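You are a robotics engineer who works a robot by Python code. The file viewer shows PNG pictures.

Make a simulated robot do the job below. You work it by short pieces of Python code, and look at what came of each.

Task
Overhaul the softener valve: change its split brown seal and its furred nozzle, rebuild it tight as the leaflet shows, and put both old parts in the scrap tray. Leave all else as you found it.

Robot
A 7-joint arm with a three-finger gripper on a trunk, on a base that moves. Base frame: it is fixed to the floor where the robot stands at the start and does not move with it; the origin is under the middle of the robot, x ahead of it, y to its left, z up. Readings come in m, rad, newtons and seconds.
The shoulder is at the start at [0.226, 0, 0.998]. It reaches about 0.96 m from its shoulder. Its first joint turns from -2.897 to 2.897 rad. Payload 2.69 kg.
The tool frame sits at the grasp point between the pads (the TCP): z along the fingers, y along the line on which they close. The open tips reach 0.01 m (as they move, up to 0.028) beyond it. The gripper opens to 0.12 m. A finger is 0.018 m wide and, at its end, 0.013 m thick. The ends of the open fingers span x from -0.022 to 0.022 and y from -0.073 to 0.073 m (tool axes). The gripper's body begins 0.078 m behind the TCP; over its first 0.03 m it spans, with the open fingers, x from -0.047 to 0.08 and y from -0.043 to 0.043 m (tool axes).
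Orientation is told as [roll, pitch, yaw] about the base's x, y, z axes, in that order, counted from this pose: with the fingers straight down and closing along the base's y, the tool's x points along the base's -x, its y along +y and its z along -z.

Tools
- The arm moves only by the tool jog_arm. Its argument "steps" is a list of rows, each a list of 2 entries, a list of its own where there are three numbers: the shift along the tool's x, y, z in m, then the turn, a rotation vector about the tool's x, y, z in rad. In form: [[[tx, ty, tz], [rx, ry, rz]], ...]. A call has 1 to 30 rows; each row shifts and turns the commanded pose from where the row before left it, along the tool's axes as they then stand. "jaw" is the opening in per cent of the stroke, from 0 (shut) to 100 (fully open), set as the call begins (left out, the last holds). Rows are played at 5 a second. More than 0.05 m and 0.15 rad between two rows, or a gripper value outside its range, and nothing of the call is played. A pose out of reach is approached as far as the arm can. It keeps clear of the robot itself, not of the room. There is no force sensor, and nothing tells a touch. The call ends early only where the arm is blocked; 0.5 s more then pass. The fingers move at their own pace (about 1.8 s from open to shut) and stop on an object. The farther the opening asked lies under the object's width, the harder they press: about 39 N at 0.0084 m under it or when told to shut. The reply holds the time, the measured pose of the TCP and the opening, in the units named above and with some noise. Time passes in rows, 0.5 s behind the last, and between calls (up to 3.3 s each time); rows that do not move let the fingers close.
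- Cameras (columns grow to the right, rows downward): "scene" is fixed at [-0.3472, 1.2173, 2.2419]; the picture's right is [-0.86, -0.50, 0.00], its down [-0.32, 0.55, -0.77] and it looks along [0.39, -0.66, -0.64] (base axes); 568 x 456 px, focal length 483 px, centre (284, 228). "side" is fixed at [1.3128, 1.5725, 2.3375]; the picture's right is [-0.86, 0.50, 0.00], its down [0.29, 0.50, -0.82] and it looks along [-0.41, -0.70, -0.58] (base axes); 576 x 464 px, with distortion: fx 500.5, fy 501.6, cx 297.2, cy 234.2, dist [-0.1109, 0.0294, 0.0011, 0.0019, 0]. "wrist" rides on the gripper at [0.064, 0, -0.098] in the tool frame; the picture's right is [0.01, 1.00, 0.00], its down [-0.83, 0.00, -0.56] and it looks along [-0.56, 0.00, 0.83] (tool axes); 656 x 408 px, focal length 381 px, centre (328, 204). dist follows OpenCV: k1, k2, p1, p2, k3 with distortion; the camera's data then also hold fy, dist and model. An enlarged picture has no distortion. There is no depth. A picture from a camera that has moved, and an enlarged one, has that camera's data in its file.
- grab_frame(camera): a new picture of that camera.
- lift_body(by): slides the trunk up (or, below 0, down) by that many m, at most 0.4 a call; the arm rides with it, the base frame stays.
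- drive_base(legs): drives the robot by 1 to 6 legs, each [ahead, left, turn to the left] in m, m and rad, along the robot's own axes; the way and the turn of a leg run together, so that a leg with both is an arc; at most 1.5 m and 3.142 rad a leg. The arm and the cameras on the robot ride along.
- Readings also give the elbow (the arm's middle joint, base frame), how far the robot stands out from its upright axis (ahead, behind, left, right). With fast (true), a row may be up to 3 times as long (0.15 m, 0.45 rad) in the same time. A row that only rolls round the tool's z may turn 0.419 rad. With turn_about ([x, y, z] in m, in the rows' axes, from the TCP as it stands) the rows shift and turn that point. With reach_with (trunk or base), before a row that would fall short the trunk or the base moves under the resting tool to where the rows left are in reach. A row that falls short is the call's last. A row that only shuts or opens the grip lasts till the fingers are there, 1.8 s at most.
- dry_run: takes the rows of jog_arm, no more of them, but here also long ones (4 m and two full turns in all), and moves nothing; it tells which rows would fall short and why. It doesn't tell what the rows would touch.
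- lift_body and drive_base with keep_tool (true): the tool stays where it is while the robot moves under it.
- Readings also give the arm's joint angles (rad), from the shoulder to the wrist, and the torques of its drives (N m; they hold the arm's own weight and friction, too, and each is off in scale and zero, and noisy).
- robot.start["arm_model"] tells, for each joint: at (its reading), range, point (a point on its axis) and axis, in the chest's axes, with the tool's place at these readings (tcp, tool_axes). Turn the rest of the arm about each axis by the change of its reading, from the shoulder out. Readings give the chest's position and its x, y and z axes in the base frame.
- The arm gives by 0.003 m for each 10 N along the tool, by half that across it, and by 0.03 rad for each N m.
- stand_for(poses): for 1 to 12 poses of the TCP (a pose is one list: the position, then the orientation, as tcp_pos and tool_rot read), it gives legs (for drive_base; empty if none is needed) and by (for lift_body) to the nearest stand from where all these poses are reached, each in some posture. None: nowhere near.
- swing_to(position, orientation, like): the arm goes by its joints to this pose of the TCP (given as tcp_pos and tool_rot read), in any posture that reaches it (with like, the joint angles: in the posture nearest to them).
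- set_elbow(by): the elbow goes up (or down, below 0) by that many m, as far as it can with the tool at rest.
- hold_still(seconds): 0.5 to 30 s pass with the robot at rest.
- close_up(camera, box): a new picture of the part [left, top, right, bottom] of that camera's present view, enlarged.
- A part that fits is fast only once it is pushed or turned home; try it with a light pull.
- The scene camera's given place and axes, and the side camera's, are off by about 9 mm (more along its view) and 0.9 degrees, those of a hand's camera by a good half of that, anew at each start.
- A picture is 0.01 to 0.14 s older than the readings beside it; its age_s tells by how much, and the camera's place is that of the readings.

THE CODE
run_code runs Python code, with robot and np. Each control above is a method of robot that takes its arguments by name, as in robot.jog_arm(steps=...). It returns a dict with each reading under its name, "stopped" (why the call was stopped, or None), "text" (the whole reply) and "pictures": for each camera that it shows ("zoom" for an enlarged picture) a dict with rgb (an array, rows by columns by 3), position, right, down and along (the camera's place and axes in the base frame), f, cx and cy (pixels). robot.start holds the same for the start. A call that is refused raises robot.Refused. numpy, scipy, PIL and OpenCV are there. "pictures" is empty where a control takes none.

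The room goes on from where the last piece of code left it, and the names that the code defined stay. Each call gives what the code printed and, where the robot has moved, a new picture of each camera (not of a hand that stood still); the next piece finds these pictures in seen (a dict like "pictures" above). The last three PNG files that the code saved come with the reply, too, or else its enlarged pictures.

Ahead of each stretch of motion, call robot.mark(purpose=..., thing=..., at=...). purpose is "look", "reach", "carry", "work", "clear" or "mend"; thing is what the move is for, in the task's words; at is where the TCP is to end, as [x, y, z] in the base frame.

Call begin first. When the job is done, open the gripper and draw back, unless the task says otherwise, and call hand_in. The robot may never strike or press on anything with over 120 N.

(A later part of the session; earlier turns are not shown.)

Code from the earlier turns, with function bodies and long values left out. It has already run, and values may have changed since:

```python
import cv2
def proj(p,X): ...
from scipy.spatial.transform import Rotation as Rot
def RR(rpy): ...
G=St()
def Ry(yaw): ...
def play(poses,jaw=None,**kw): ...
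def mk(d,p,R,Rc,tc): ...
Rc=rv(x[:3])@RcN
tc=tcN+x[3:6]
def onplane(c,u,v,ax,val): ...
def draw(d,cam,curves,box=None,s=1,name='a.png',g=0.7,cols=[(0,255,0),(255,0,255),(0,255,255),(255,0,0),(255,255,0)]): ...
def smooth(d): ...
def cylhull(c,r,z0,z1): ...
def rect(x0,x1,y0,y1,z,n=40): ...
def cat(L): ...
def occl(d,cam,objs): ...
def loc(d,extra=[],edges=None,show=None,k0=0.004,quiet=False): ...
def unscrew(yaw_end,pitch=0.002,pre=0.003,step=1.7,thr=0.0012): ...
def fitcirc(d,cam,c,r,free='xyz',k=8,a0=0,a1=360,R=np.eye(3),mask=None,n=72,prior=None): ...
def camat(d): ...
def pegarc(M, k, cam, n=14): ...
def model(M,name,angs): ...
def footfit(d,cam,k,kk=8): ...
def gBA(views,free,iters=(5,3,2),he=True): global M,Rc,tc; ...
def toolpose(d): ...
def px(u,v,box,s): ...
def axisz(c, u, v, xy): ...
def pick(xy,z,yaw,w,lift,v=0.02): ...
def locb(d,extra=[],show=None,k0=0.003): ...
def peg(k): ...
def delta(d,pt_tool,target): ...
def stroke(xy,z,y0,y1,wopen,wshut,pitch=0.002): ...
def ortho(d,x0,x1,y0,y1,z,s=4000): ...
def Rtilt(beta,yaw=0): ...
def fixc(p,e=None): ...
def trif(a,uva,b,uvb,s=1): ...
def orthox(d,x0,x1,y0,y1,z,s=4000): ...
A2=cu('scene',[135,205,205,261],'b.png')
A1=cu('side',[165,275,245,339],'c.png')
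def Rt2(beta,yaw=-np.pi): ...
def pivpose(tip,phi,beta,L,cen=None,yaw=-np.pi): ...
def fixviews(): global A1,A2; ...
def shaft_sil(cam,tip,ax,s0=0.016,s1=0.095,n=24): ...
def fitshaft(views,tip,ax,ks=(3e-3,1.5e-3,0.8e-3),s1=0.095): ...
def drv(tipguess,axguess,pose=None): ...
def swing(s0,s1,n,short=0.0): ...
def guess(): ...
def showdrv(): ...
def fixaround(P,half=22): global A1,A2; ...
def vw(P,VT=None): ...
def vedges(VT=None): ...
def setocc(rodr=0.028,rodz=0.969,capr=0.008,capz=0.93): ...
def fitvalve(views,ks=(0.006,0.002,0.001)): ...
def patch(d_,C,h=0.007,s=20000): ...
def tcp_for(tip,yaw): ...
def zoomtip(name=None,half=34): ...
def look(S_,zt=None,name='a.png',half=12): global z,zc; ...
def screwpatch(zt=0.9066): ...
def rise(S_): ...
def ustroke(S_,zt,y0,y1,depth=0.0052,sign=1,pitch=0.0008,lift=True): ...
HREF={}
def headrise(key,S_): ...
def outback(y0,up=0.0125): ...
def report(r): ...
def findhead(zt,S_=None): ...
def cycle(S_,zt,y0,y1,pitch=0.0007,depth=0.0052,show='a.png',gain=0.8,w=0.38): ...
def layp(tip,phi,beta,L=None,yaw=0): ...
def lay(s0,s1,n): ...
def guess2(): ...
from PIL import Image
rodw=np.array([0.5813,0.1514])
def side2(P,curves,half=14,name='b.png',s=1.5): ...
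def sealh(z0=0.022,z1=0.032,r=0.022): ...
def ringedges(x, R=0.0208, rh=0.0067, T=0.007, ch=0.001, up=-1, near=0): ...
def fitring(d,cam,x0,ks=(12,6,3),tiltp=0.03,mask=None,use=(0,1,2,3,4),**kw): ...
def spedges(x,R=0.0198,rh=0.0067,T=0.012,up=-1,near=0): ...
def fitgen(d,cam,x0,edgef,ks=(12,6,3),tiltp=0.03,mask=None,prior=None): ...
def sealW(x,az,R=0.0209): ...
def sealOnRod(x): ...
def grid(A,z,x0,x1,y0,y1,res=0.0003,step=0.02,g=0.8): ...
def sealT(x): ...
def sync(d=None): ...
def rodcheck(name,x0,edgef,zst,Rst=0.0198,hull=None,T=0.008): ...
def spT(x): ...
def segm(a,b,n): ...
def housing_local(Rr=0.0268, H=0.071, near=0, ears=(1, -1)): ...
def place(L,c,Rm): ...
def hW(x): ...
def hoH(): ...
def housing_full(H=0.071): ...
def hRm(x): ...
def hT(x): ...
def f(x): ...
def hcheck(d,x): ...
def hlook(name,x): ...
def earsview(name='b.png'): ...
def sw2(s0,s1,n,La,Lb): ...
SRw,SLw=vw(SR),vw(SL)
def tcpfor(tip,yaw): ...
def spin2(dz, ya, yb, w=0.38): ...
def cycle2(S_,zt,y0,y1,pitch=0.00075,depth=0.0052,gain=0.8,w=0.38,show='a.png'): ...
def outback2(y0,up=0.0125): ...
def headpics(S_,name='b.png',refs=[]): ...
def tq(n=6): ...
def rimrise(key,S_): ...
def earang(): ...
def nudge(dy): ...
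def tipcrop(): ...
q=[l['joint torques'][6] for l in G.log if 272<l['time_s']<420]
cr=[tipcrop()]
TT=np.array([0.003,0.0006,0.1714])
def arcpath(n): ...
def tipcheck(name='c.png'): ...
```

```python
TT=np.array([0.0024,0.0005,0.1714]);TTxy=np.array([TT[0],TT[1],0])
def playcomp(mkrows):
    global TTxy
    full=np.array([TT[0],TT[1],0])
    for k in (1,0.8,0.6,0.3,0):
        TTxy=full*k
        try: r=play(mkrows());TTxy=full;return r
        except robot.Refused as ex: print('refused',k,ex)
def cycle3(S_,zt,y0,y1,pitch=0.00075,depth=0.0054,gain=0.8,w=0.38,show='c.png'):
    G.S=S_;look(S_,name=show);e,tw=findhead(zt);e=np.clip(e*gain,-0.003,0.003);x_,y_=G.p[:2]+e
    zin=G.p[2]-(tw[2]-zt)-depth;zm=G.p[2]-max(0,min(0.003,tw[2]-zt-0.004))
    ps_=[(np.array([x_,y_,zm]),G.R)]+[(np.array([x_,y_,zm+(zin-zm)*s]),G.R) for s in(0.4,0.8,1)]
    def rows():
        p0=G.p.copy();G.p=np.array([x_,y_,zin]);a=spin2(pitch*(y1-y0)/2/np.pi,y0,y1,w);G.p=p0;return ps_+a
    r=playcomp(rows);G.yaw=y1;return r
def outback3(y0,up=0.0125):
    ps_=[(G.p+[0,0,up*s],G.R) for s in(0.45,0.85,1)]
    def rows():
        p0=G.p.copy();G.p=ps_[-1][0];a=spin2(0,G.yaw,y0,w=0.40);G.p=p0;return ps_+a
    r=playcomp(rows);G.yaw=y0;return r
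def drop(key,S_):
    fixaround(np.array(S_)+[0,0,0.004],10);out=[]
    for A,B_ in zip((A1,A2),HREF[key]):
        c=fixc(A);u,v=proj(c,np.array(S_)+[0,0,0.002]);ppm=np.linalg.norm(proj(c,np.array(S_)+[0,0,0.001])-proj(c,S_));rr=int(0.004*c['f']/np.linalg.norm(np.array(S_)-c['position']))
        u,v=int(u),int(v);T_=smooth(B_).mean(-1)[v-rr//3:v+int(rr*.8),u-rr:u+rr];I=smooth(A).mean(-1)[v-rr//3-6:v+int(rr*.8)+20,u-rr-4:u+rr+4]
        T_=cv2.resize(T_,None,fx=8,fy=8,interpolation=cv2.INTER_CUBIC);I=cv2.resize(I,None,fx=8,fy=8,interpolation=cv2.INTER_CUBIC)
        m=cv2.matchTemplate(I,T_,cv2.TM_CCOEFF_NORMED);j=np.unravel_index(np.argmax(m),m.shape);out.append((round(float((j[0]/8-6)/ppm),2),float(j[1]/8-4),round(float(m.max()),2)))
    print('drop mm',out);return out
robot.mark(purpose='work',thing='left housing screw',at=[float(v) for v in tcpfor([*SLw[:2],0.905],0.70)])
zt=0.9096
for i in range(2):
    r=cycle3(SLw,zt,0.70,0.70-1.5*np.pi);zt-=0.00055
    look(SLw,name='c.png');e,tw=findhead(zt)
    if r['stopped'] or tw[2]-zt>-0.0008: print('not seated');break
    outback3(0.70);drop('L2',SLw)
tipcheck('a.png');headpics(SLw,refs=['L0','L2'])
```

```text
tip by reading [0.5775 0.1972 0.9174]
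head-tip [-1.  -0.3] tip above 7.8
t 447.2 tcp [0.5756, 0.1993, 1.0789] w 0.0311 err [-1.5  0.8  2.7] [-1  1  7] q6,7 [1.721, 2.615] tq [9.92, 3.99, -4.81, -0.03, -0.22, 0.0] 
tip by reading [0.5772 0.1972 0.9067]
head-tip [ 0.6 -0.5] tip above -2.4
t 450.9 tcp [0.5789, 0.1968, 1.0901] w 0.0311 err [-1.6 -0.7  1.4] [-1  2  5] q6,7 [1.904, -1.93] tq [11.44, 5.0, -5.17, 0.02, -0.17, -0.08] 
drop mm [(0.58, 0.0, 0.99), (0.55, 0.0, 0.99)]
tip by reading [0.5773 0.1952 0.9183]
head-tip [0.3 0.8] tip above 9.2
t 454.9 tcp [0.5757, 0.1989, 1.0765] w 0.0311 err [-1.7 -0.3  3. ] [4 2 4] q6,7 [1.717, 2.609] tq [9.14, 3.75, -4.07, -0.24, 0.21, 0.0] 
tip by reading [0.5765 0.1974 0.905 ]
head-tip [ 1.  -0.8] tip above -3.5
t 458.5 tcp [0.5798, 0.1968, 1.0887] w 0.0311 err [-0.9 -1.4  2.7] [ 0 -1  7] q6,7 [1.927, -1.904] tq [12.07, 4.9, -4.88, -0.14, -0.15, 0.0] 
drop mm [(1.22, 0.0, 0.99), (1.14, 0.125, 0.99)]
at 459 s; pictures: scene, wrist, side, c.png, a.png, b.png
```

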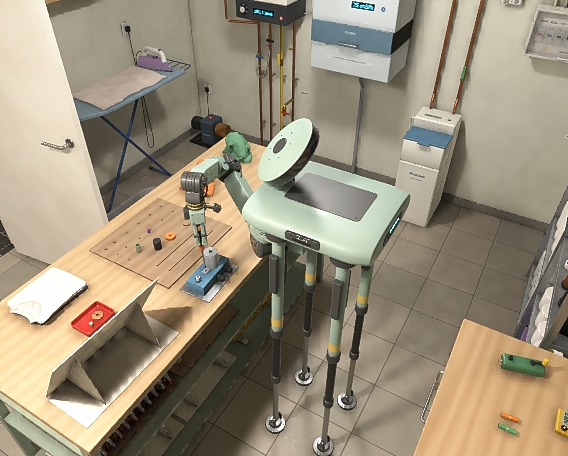

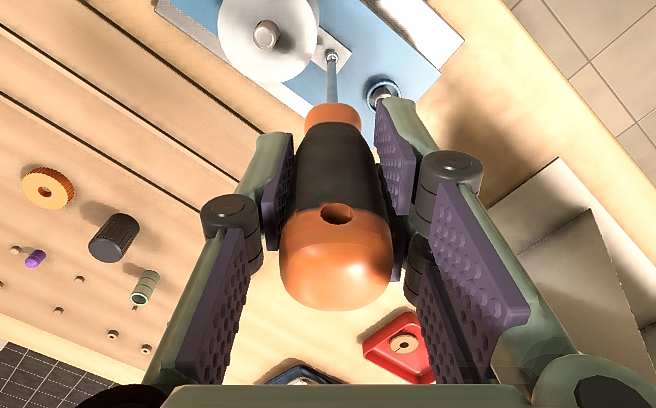

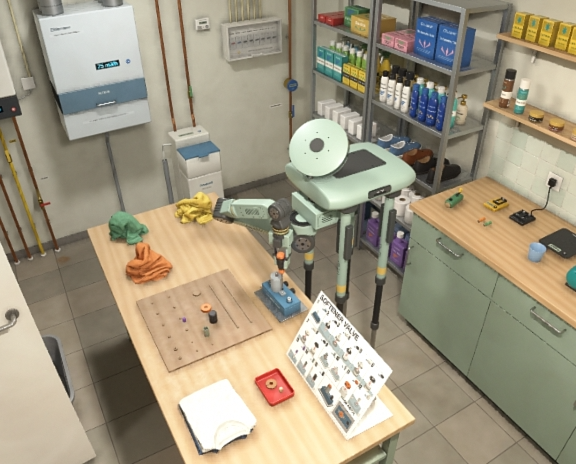

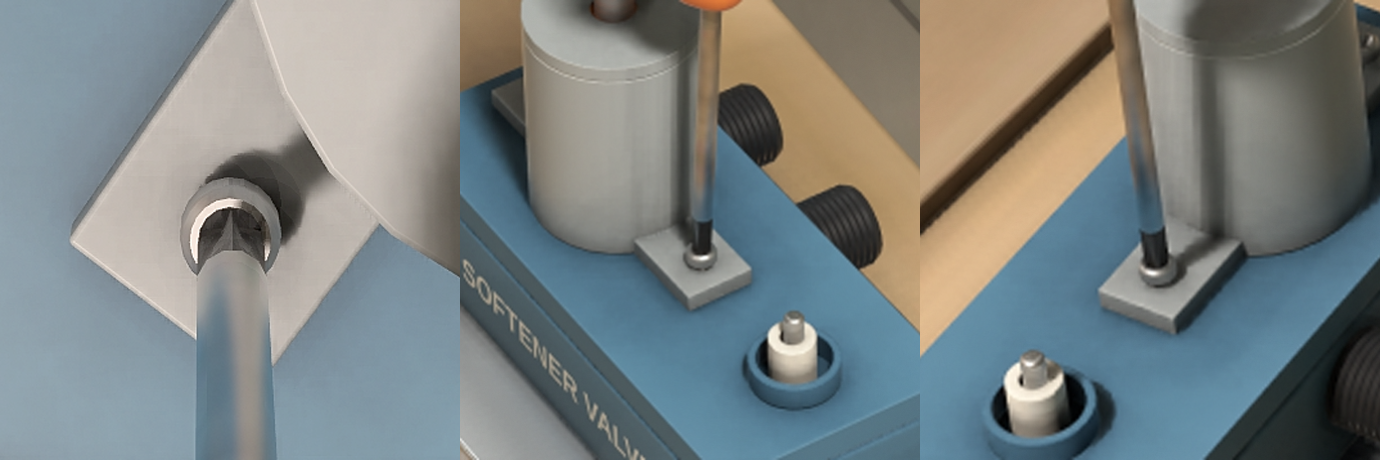

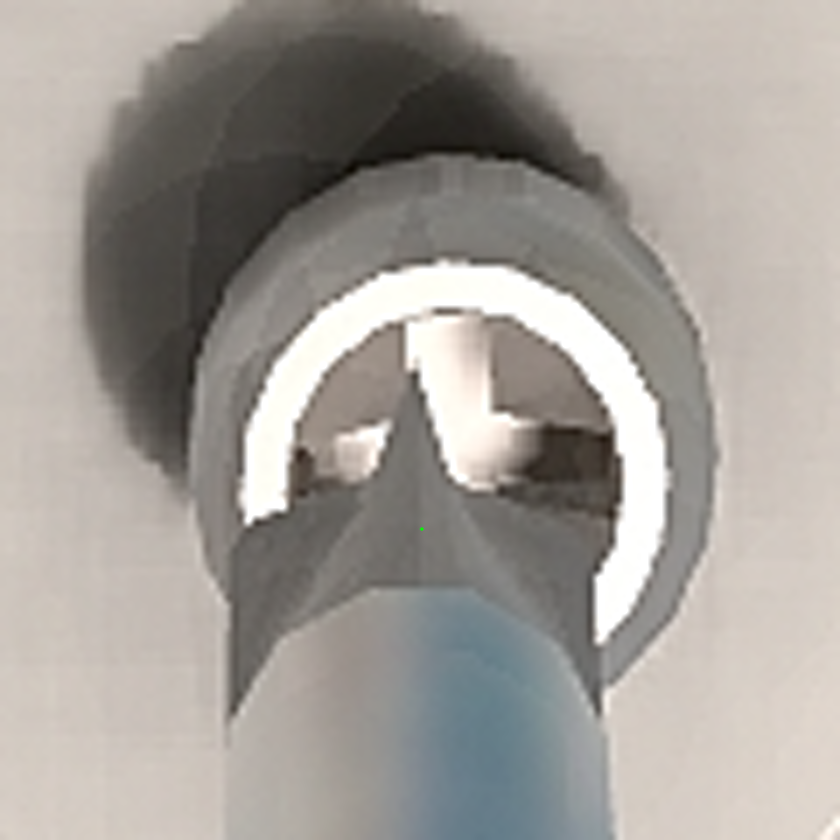

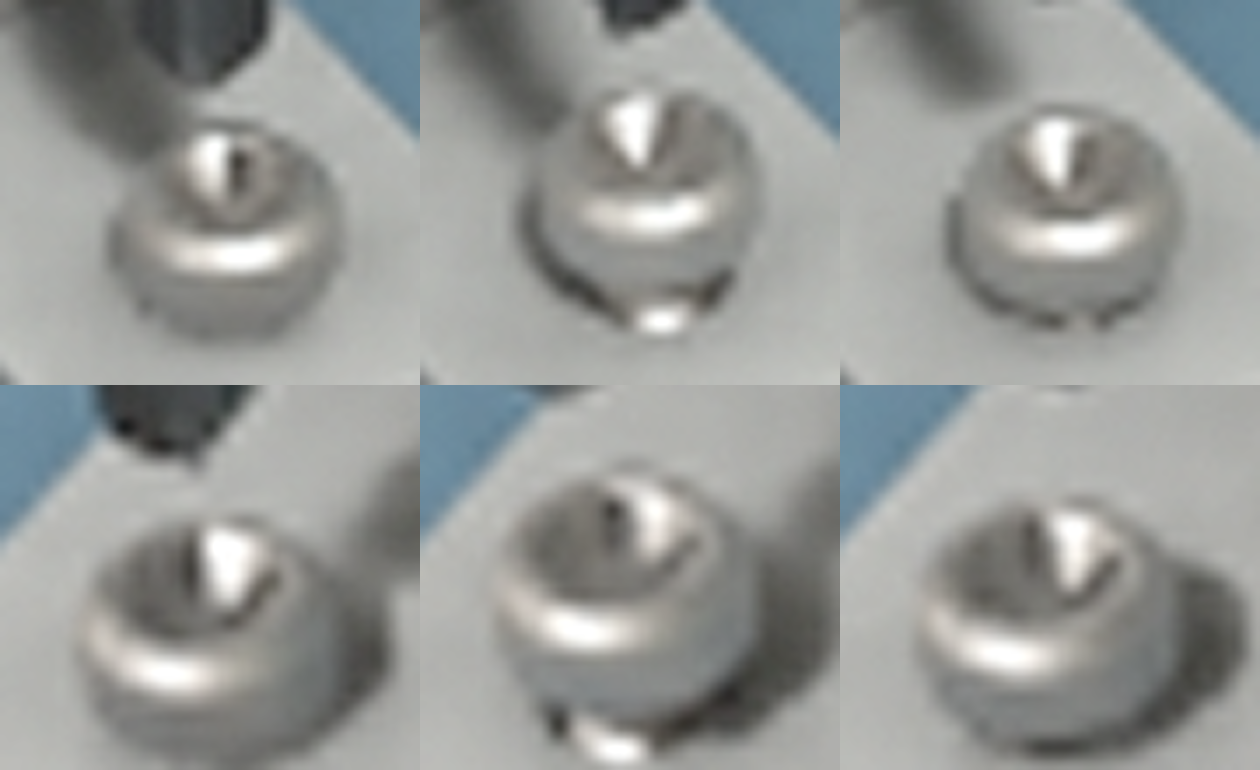

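```python
TT=np.array([0.0033,0.0005,0.1714])
def tipimg():
    zz=zoomtip();c=mk(zz,np.zeros(3),np.eye(3),Rc,tc);return zz,c
zz,c=tipimg();u,v=proj(c,TT);iu,iv=int(u),int(v)
TIPT=(smooth(zz)[iv+6:iv+34,iu-24:iu+24].astype(np.float32).copy(),u-iu,v-iv)
def tracktip():
    global TT,TTxy
    zz,c=tipimg();u,v=proj(c,TT);iu,iv=int(u),int(v)
    I=smooth(zz)[iv+6-20:iv+34+20,iu-24-8:iu+24+8].astype(np.float32)
    m=cv2.matchTemplate(cv2.resize(I,None,fx=4,fy=4),cv2.resize(TIPT[0],None,fx=4,fy=4),cv2.TM_CCOEFF_NORMED);j=np.unravel_index(np.argmax(m),m.shape)
    un,vn=iu+j[1]/4-8+TIPT[1],iv+j[0]/4-20+TIPT[2]
    P=onplane(c,un-.5,vn-.5,2,TT[2]);print('tip in hand',np.round(P*1000,1),round(float(m.max()),2))
    if m.max()>0.8: TT=P;TTxy=np.array([TT[0],TT[1],0])
tracktip()
def cycle4(S_,zt,y0,y1,pitch=0.0008,depth=0.005,gain=0.8,w=0.38,show='c.png',bias=0.0008):
    global TT
    G.S=S_;look(S_,name=show);e,tw=findhead(zt);e=np.clip(e*gain,-0.003,0.003);x_,y_=G.p[:2]+e
    zin=G.p[2]-(tw[2]-zt)-depth;zm=G.p[2]-max(0,min(0.003,tw[2]-zt-0.004));b=G.R@[bias,0,0]
    ps_=[(np.array([x_,y_,zm]),G.R)]+[(np.array([x_,y_,zm+(zin-zm)*s])+b*(s==1),G.R) for s in(0.4,0.8,1)]
    def rows():
        p0=G.p.copy();G.p=ps_[-1][0];a=spin2(pitch*(y1-y0)/2/np.pi,y0,y1,w);G.p=p0;return ps_+a
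    T0=TT.copy();TT=TT-[bias,0,0]
    try: r=playcomp(rows)
    finally: TT=T0
    G.yaw=y1;G.bias=bias;return r
def outback4(y0,up=0.0118):
    b=G.R@[-G.bias,0,0]
    ps_=[(G.p+[0,0,up*s]+b,G.R) for s in(0.45,0.85,1)]
    def rows():
        p0=G.p.copy();G.p=ps_[-1][0];a=spin2(0,G.yaw,y0,w=0.40);G.p=p0;return ps_+a
    r=playcomp(rows);G.yaw=y0;return r
zt=0.9084
for i in range(3):
    r=cycle4(SLw,zt,0.70,0.70-1.5*np.pi);zt-=0.00058
    look(SLw,name='c.png');e,tw=findhead(zt)
    if r['stopped'] or tw[2]-zt>-0.0008 or r['joint torques'][6]>0.3: print('stop');break
    outback4(0.70);drop('L2',SLw);tracktip()
tipcheck('a.png');headpics(SLw,refs=['L0','L2'])
```

```text
tip in hand [  3.3   0.5 171.4] 1.0
tip by reading [0.5773 0.1945 0.9169]
head-tip [1.2 1.8] tip above 8.5
t 462.5 tcp [0.576, 0.1999, 1.0767] w 0.0311 err [-1.6 -0.2  4.8] [0 6 4] q6,7 [1.721, 2.616] tq [10.06, 3.91, -3.91, -0.1, -0.21, -0.03] 
tip by reading [0.5771 0.1973 0.9049]
head-tip [ 0.3 -0.1] tip above -3.0
t 466.1 tcp [0.5803, 0.1993, 1.0875] w 0.0311 err [-1.3 -0.3  3.8] [-1  2  6] q6,7 [1.918, -1.908] tq [12.14, 5.46, -5.3, -0.06, -0.06, 0.0] 
drop mm [(1.75, 0.125, 0.99), (1.74, 0.5, 0.99)]
tip in hand [  3.7   0.4 171.4] 0.9
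tip by reading [0.5775 0.1967 0.9159]
head-tip [0.5 0.1] tip above 8.0
t 470.2 tcp [0.5776, 0.2006, 1.0753] w 0.0311 err [0.2 0.5 5.2] [ 0  9 11] q6,7 [1.716, 2.602] tq [9.75, 3.22, -3.73, -0.34, -0.14, -0.08] 
tip by reading [0.5785 0.1975 0.9045]
head-tip [0.3 0.4] tip above -2.8
t 473.8 tcp [0.5789, 0.1989, 1.0854] w 0.0311 err [-3.1 -0.8  3.5] [-1  2  6] q6,7 [1.929, -1.894] tq [12.52, 5.49, -5.34, -0.08, -0.03, -0.09] 
drop mm [(2.33, 0.25, 0.98), (2.37, 0.75, 0.98)]
tip in hand [  3.9   0.1 171.4] 0.92
tip by reading [0.5763 0.196  0.9138]
head-tip [0.8 0.9] tip above 6.5
t 477.9 tcp [0.5761, 0.1988, 1.0764] w 0.0311 err [-1.7 -1.6  6.6] [-1  7  6] q6,7 [1.728, 2.623] tq [9.79, 3.75, -4.6, -0.27, -0.38, -0.03] 
tip by reading [0.5776 0.1959 0.9045]
head-tip [-0.4  0.7] tip above -2.1
t 481.6 tcp [0.5824, 0.1991, 1.0863] w 0.0311 err [-0.3 -1.3  4.7] [-1  0  5] q6,7 [1.899, -1.93] tq [11.49, 5.02, -4.53, -0.11, -0.19, -0.04] 
drop mm [(2.92, 0.125, 0.98), (2.97, 0.875, 0.98)]
tip in hand [  3.5   0.1 171.4] 0.85
at 482 s; pictures: scene, wrist, side, c.png, a.png, b.png
```

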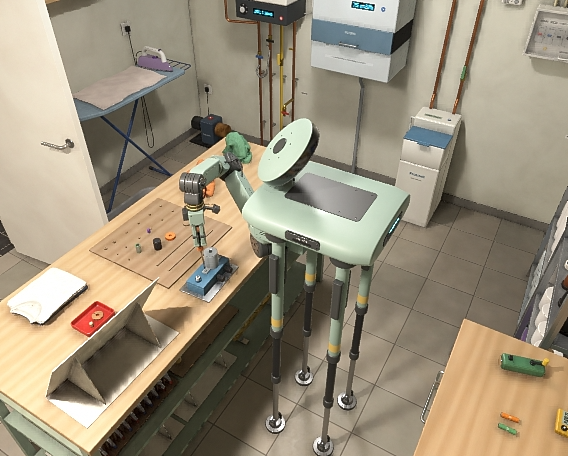

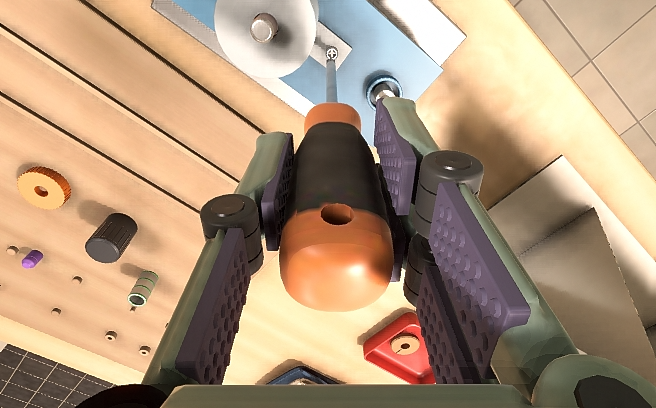

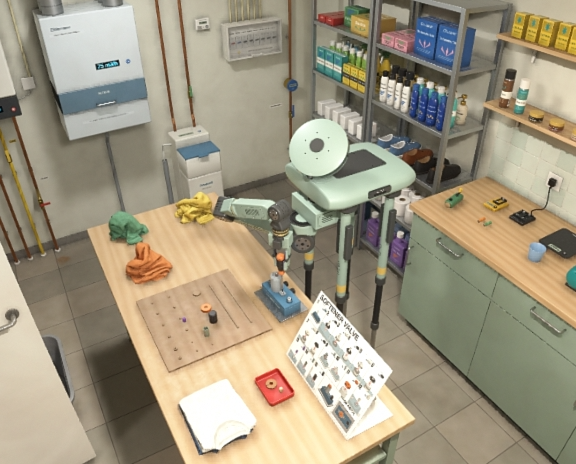

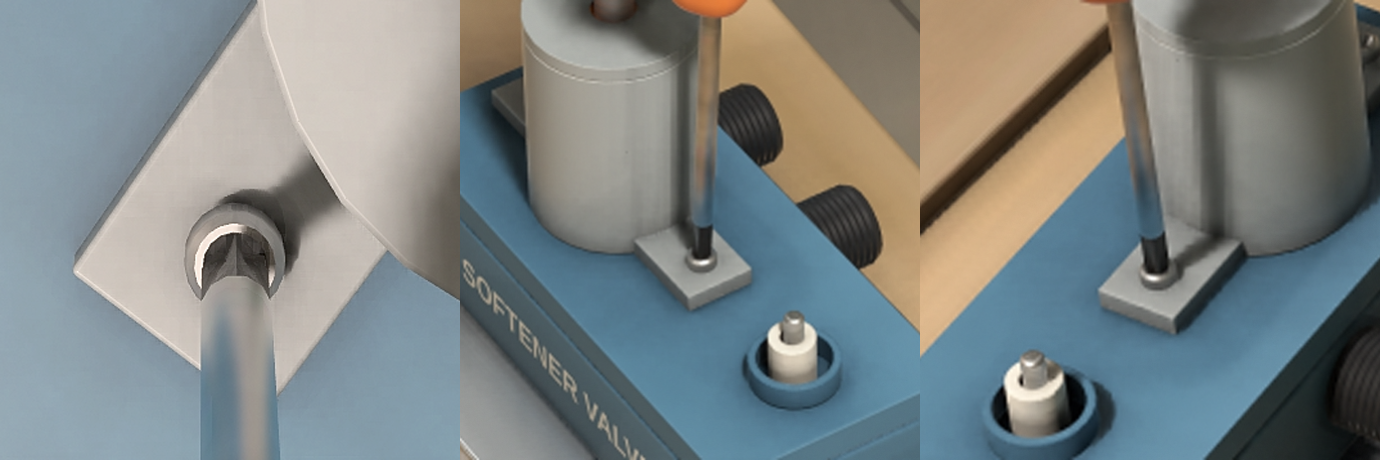

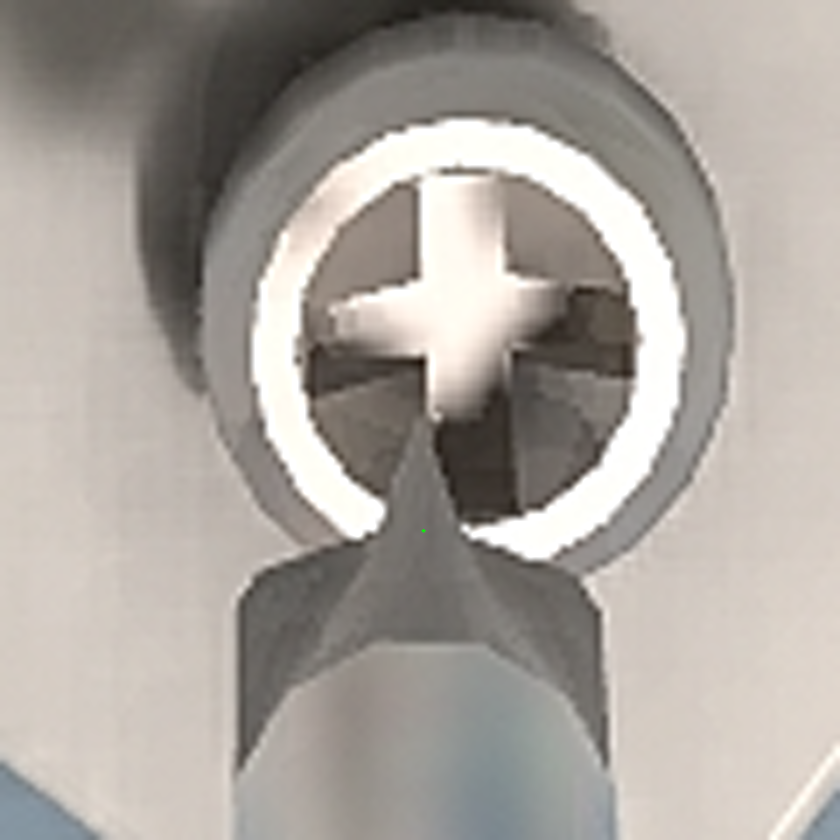

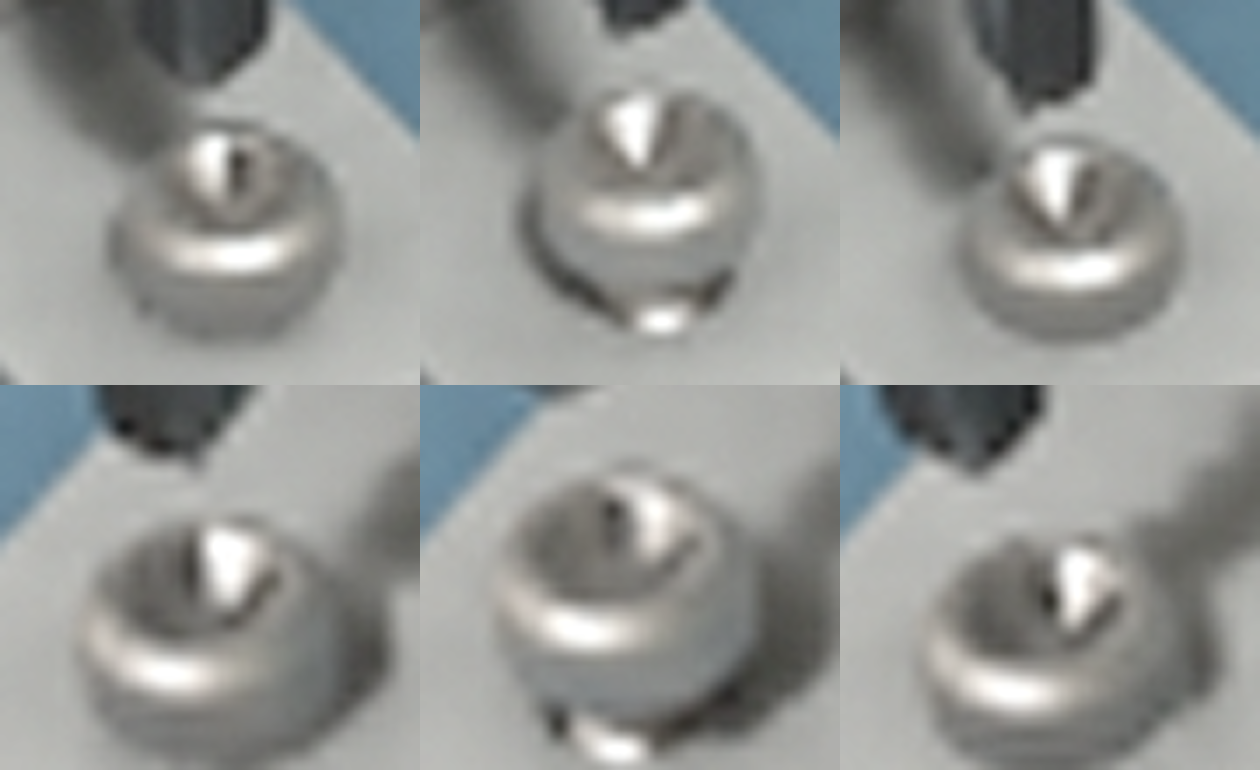

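```python
import inspect
robot.mark(purpose='work',thing='left housing screw: tighten with the screwdriver',at=[0.580,0.197,1.072])
r=cycle4(SLw,0.9067,0.70,-3.0,pitch=0.0003,depth=0.006)
print(r['joint torques'],r['joint angles'])
drop('L2',SLw);look(SLw)
```

```text
tip by reading [0.5799 0.1966 0.9146]
head-tip [-1.5 -0.2] tip above 7.9
t 484.9 tcp [0.574, 0.1967, 1.0746] w 0.0311 err [-2.1 -1.   7.1] [-4 -5 13] q6,7 [1.752, 1.641] tq [9.85, 2.73, -3.67, 0.12, -0.72, 0.2] 
[-0.53, 9.85, 2.73, -3.67, 0.12, -0.72, 0.2] [0.745, 2.056, -0.808, 2.258, -0.712, 1.752, 1.641]
drop mm [(3.26, 0.5, 0.8), (3.39, 4.0, 0.76)]
tip by reading [0.5781 0.1968 0.9034]
at 485 s; pictures: scene, wrist, side, c.png, a.png
```

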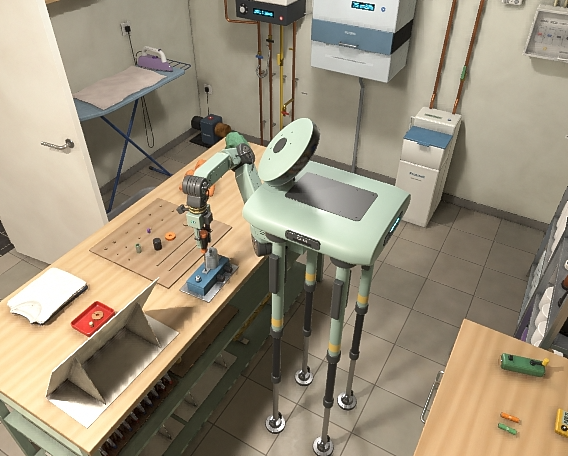

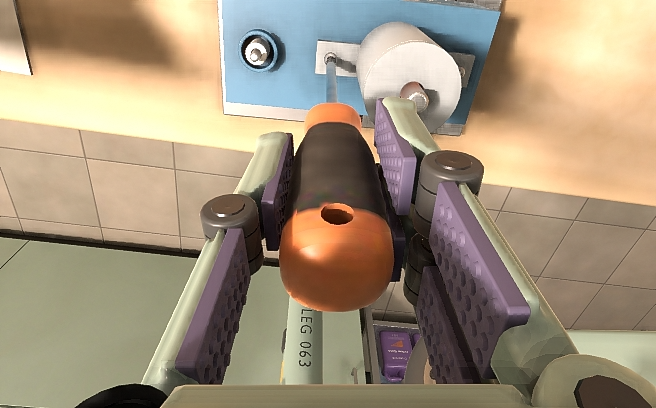

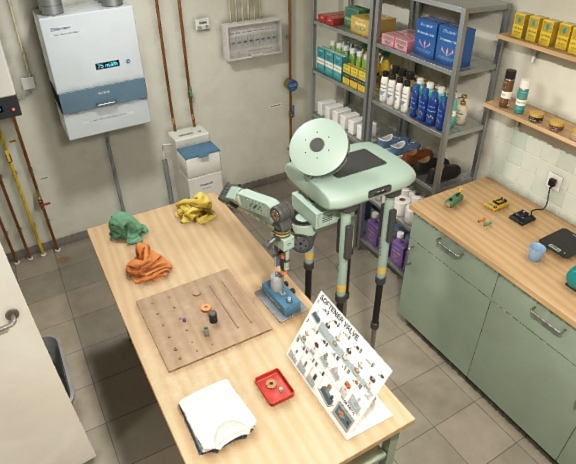

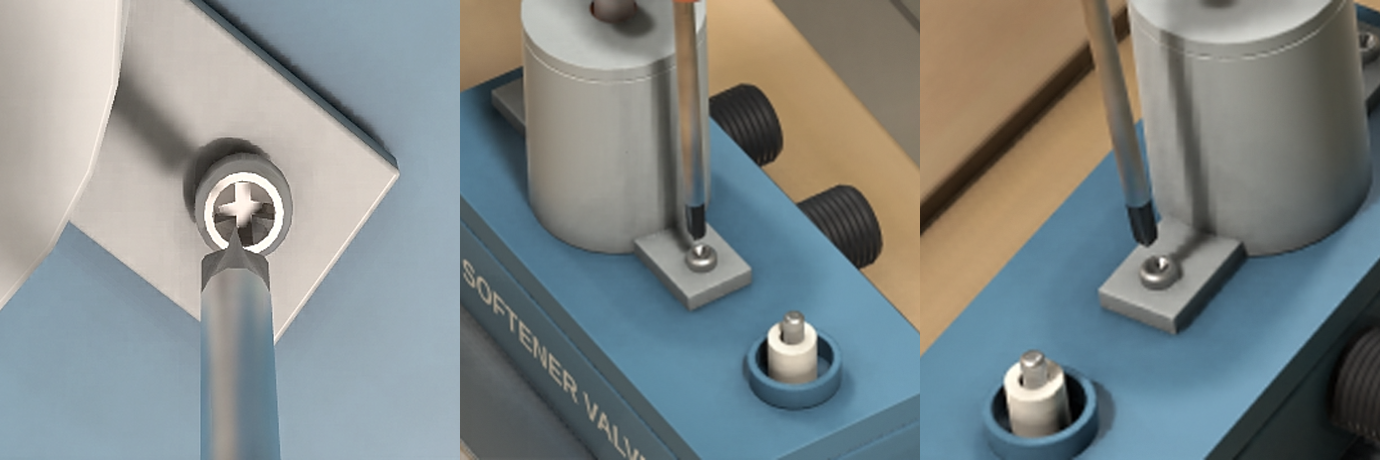

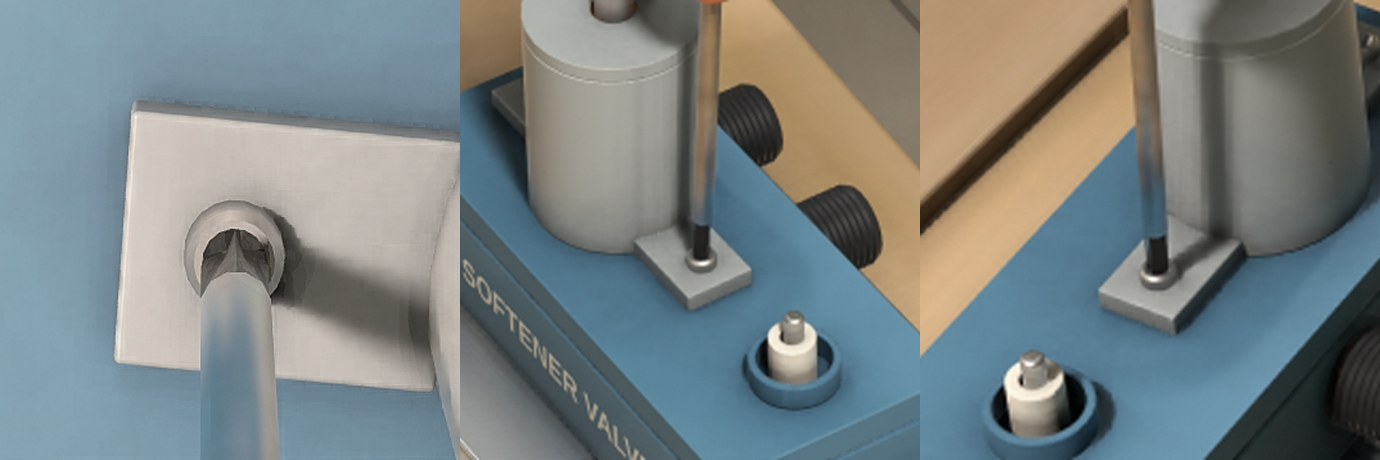

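```python
for k in range(3):
    r=nudge(-0.39)
    if r['joint torques'][6]>0.4: break
look(SLw)
```

```text
t 485.6 tcp [0.5741, 0.1972, 1.0746] w 0.0311 err [-2.1 -1.6  7.2] [-2 -5 17] q6,7 [1.752, 2.03] tq [9.5, 2.9, -2.93, -0.24, -0.78, 0.2] 
t 486.2 tcp [0.5738, 0.1997, 1.075] w 0.0311 err [-2.8  0.   7.6] [-2 -4 20] q6,7 [1.759, 2.423] tq [10.17, 2.41, -3.01, -0.06, -0.05, 0.22] 
t 486.8 tcp [0.5755, 0.1995, 1.0757] w 0.0311 err [-1.9 -0.9  8.4] [ 1  1 15] q6,7 [1.712, 2.758] tq [9.21, 2.47, -3.08, -0.47, -0.18, 0.26] 
tip by reading [0.5773 0.1966 0.9041]
at 487 s; pictures: scene, wrist, side, a.png
```

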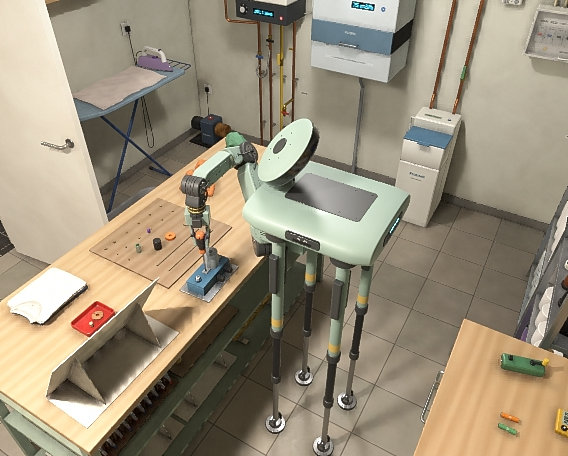

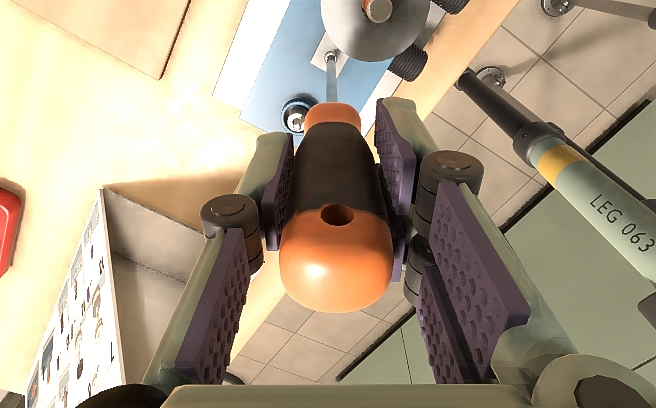

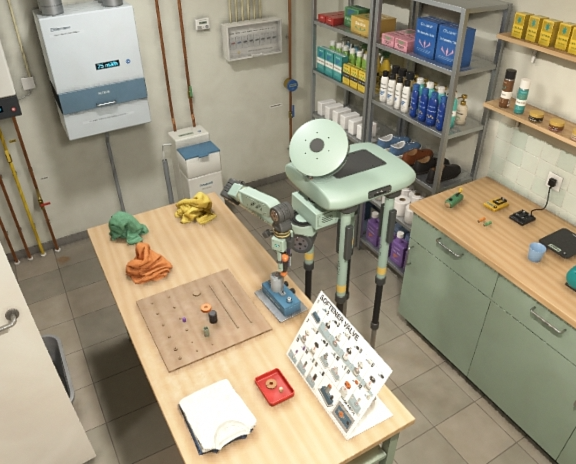

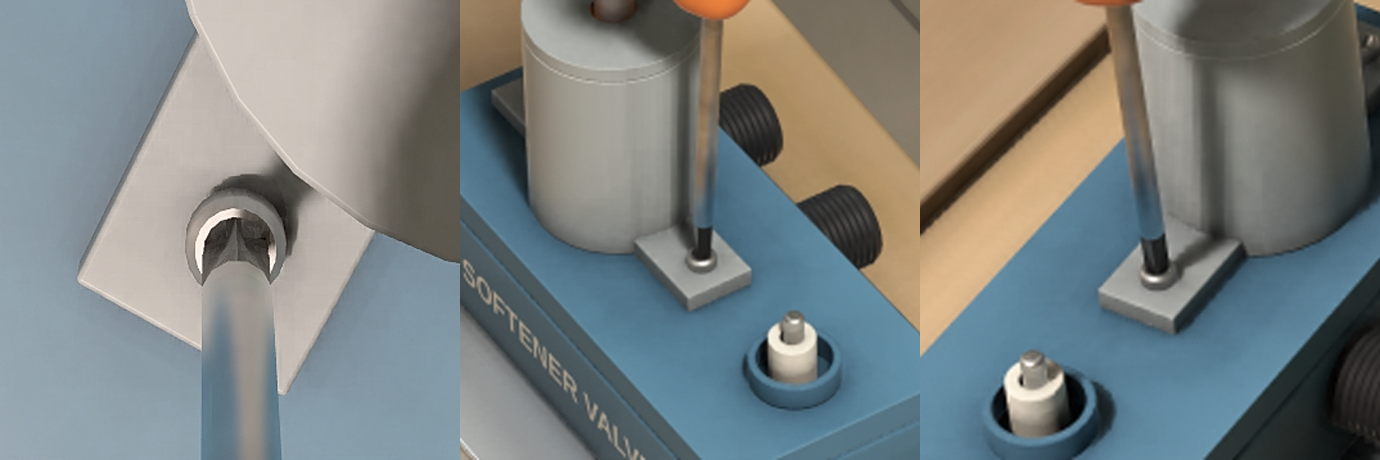

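```python
y0=G.yaw+np.pi+0.09;print(y0)
r=outback4(y0);tracktip();look(SLw)
```

```text
-0.9384073464102068
t 489.8 tcp [0.5789, 0.1945, 1.0827] w 0.0311 err [-1.9 -0.7  3.6] [4 0 5] q6,7 [1.901, -0.284] tq [11.64, 4.83, -5.15, 0.02, -0.22, 0.02] 
tip in hand [  4.1   0.2 171.4] 0.87
tip by reading [0.5766 0.1978 0.9114]
at 490 s; pictures: scene, wrist, side, a.png
```

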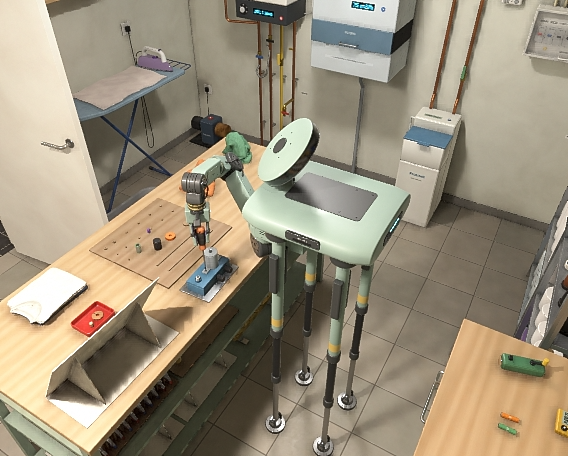

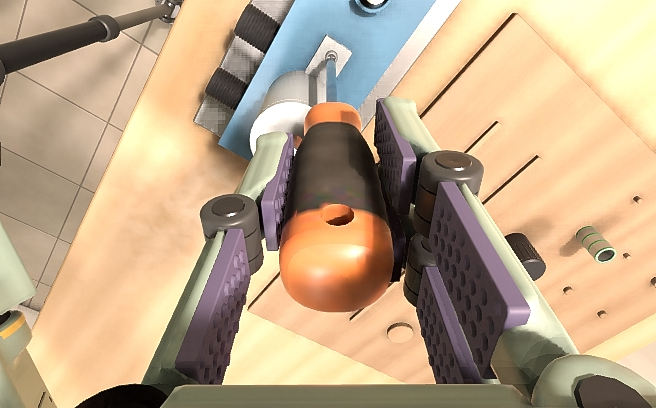

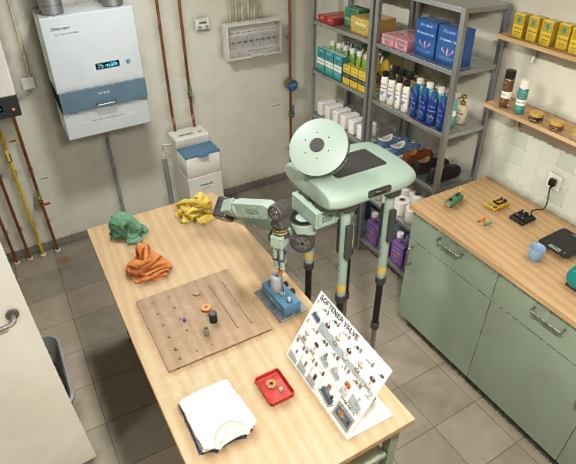

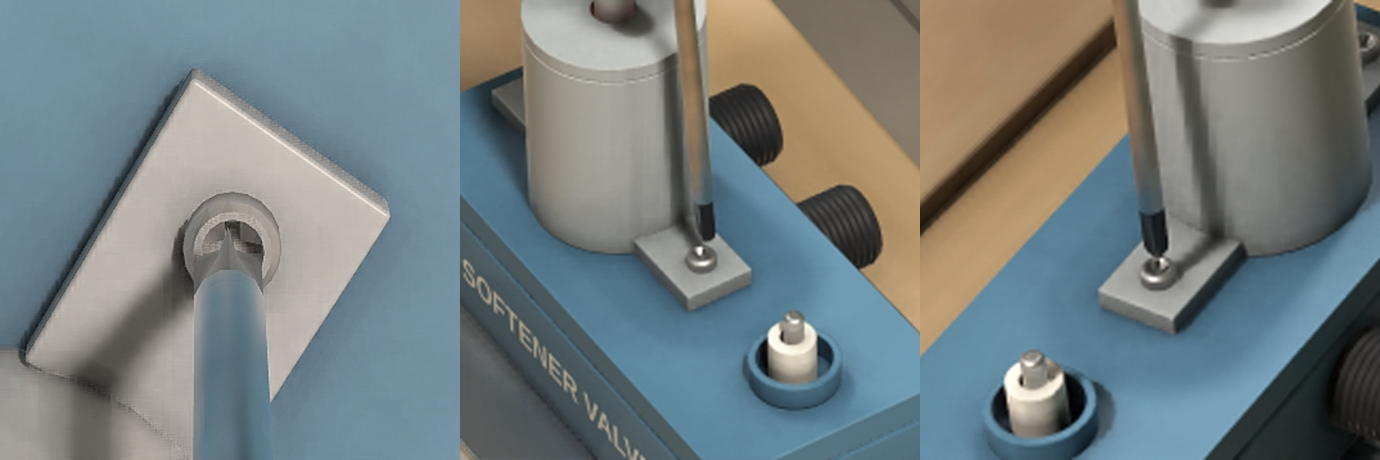

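```python
r=cycle4(SLw,0.9065,G.yaw,G.yaw-0.6,pitch=0.0002,depth=0.006,w=0.3)
for k in range(5):
    if r['joint torques'][6]>0.37: break
    r=nudge(-0.25)
print(G.yaw)
look(SLw)
```

```text
tip by reading [0.5766 0.1978 0.9114]
head-tip [ 1.1 -1. ] tip above 4.9
t 491.5 tcp [0.5779, 0.1938, 1.075] w 0.0311 err [-1.4 -0.7  6.8] [-1  1 24] q6,7 [1.759, 0.152] tq [10.21, 2.85, -2.89, -0.23, -0.45, 0.39] 
-1.5384073464102068
tip by reading [0.5778 0.1975 0.9032]
at 491 s; pictures: scene, wrist, side, c.png, a.png
```

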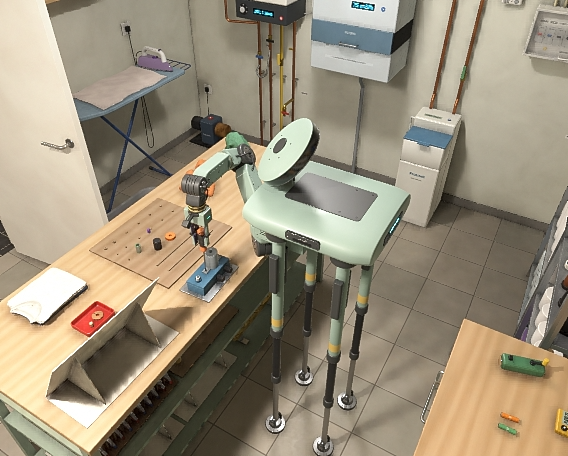

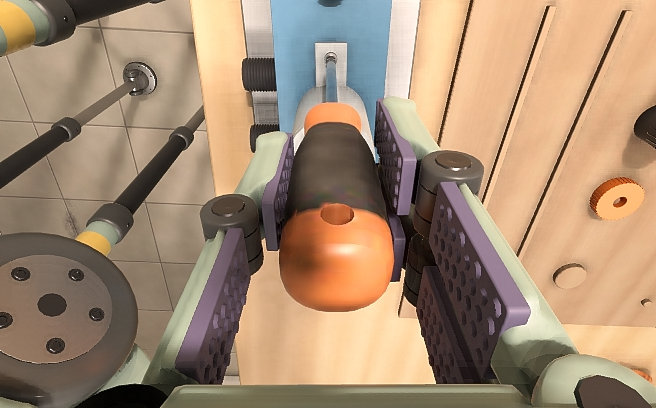

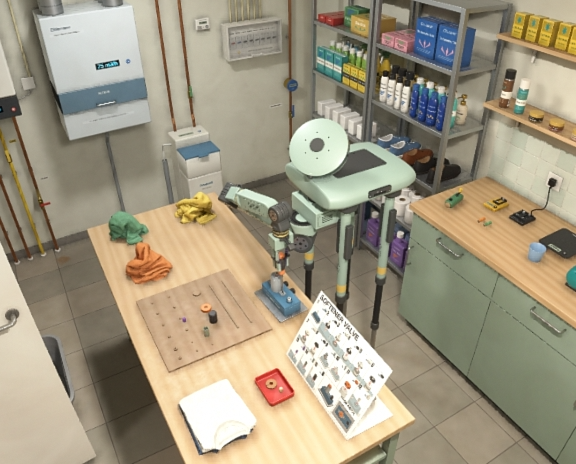

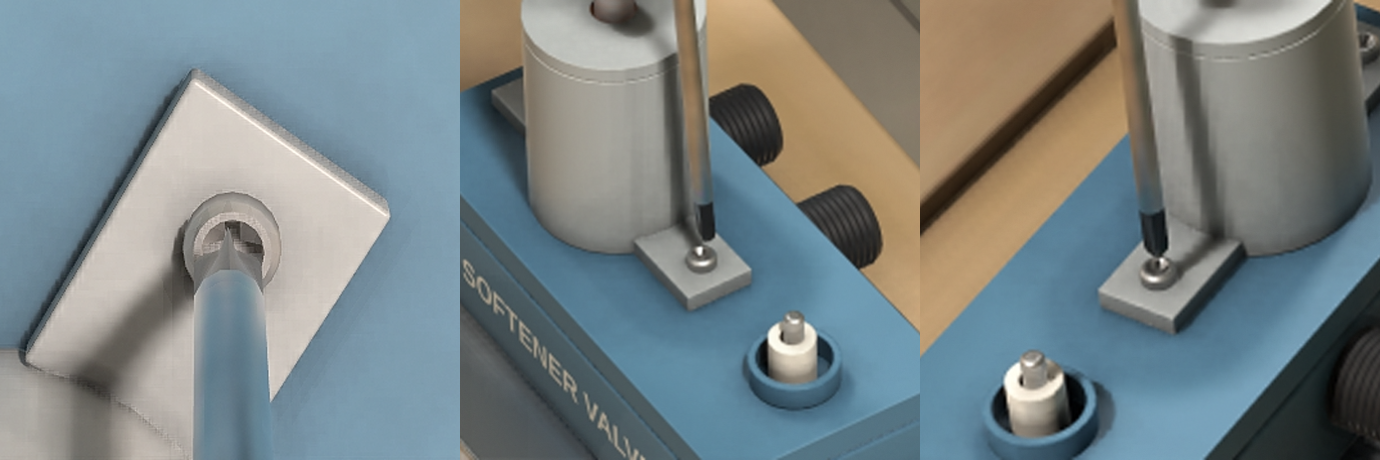

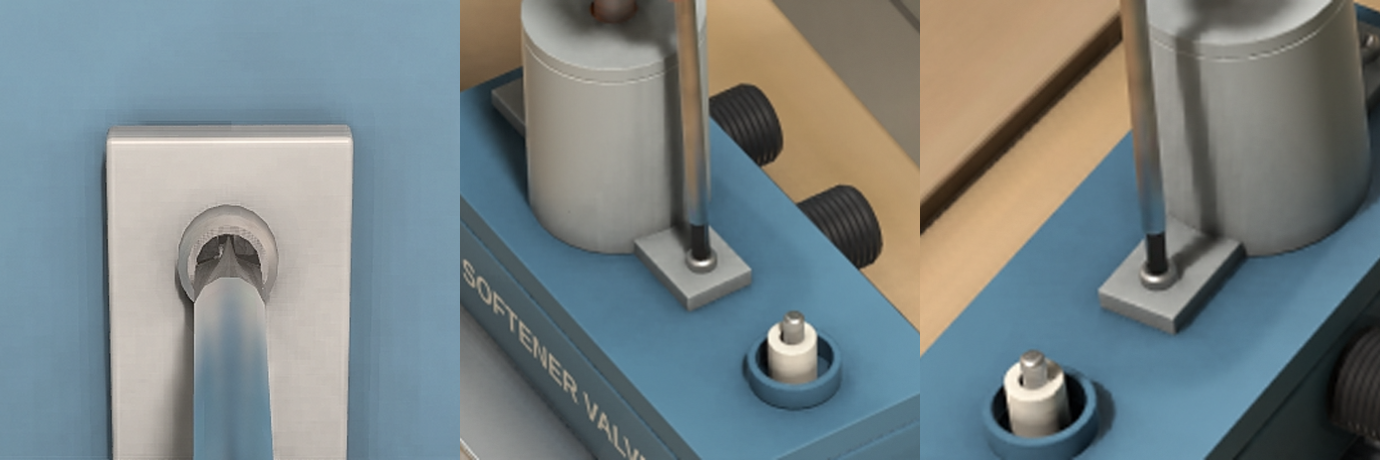

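```python
print([(l['time_s'],l['joint torques'][6]) for l in G.log if abs(l['joint torques'][6])>0.15])
r=nudge(-0.24)
print(G.yaw)
look(SLw)
```

```text
[(35.9, -0.17), (41.5, -0.16), (130.6, -0.18), (426.2, 0.16), (430.8, 0.18), (431.9, 0.22), (432.4, 0.19), (433.1, 0.22), (434.6, 0.21), (435.4, 0.33), (436.0, 0.44), (484.9, 0.2), (485.6, 0.2), (486.2, 0.22), (486.8, 0.26), (491.5, 0.39)]
t 492.1 tcp [0.577, 0.1933, 1.0755] w 0.0311 err [-1.5 -1.3  7.3] [-2  1 20] q6,7 [1.766, 0.407] tq [10.16, 2.49, -3.05, -0.44, -0.33, 0.34] 
-1.7784073464102068
tip by reading [0.5776 0.197  0.9039]
at 492 s; pictures: scene, wrist, side, a.png
```

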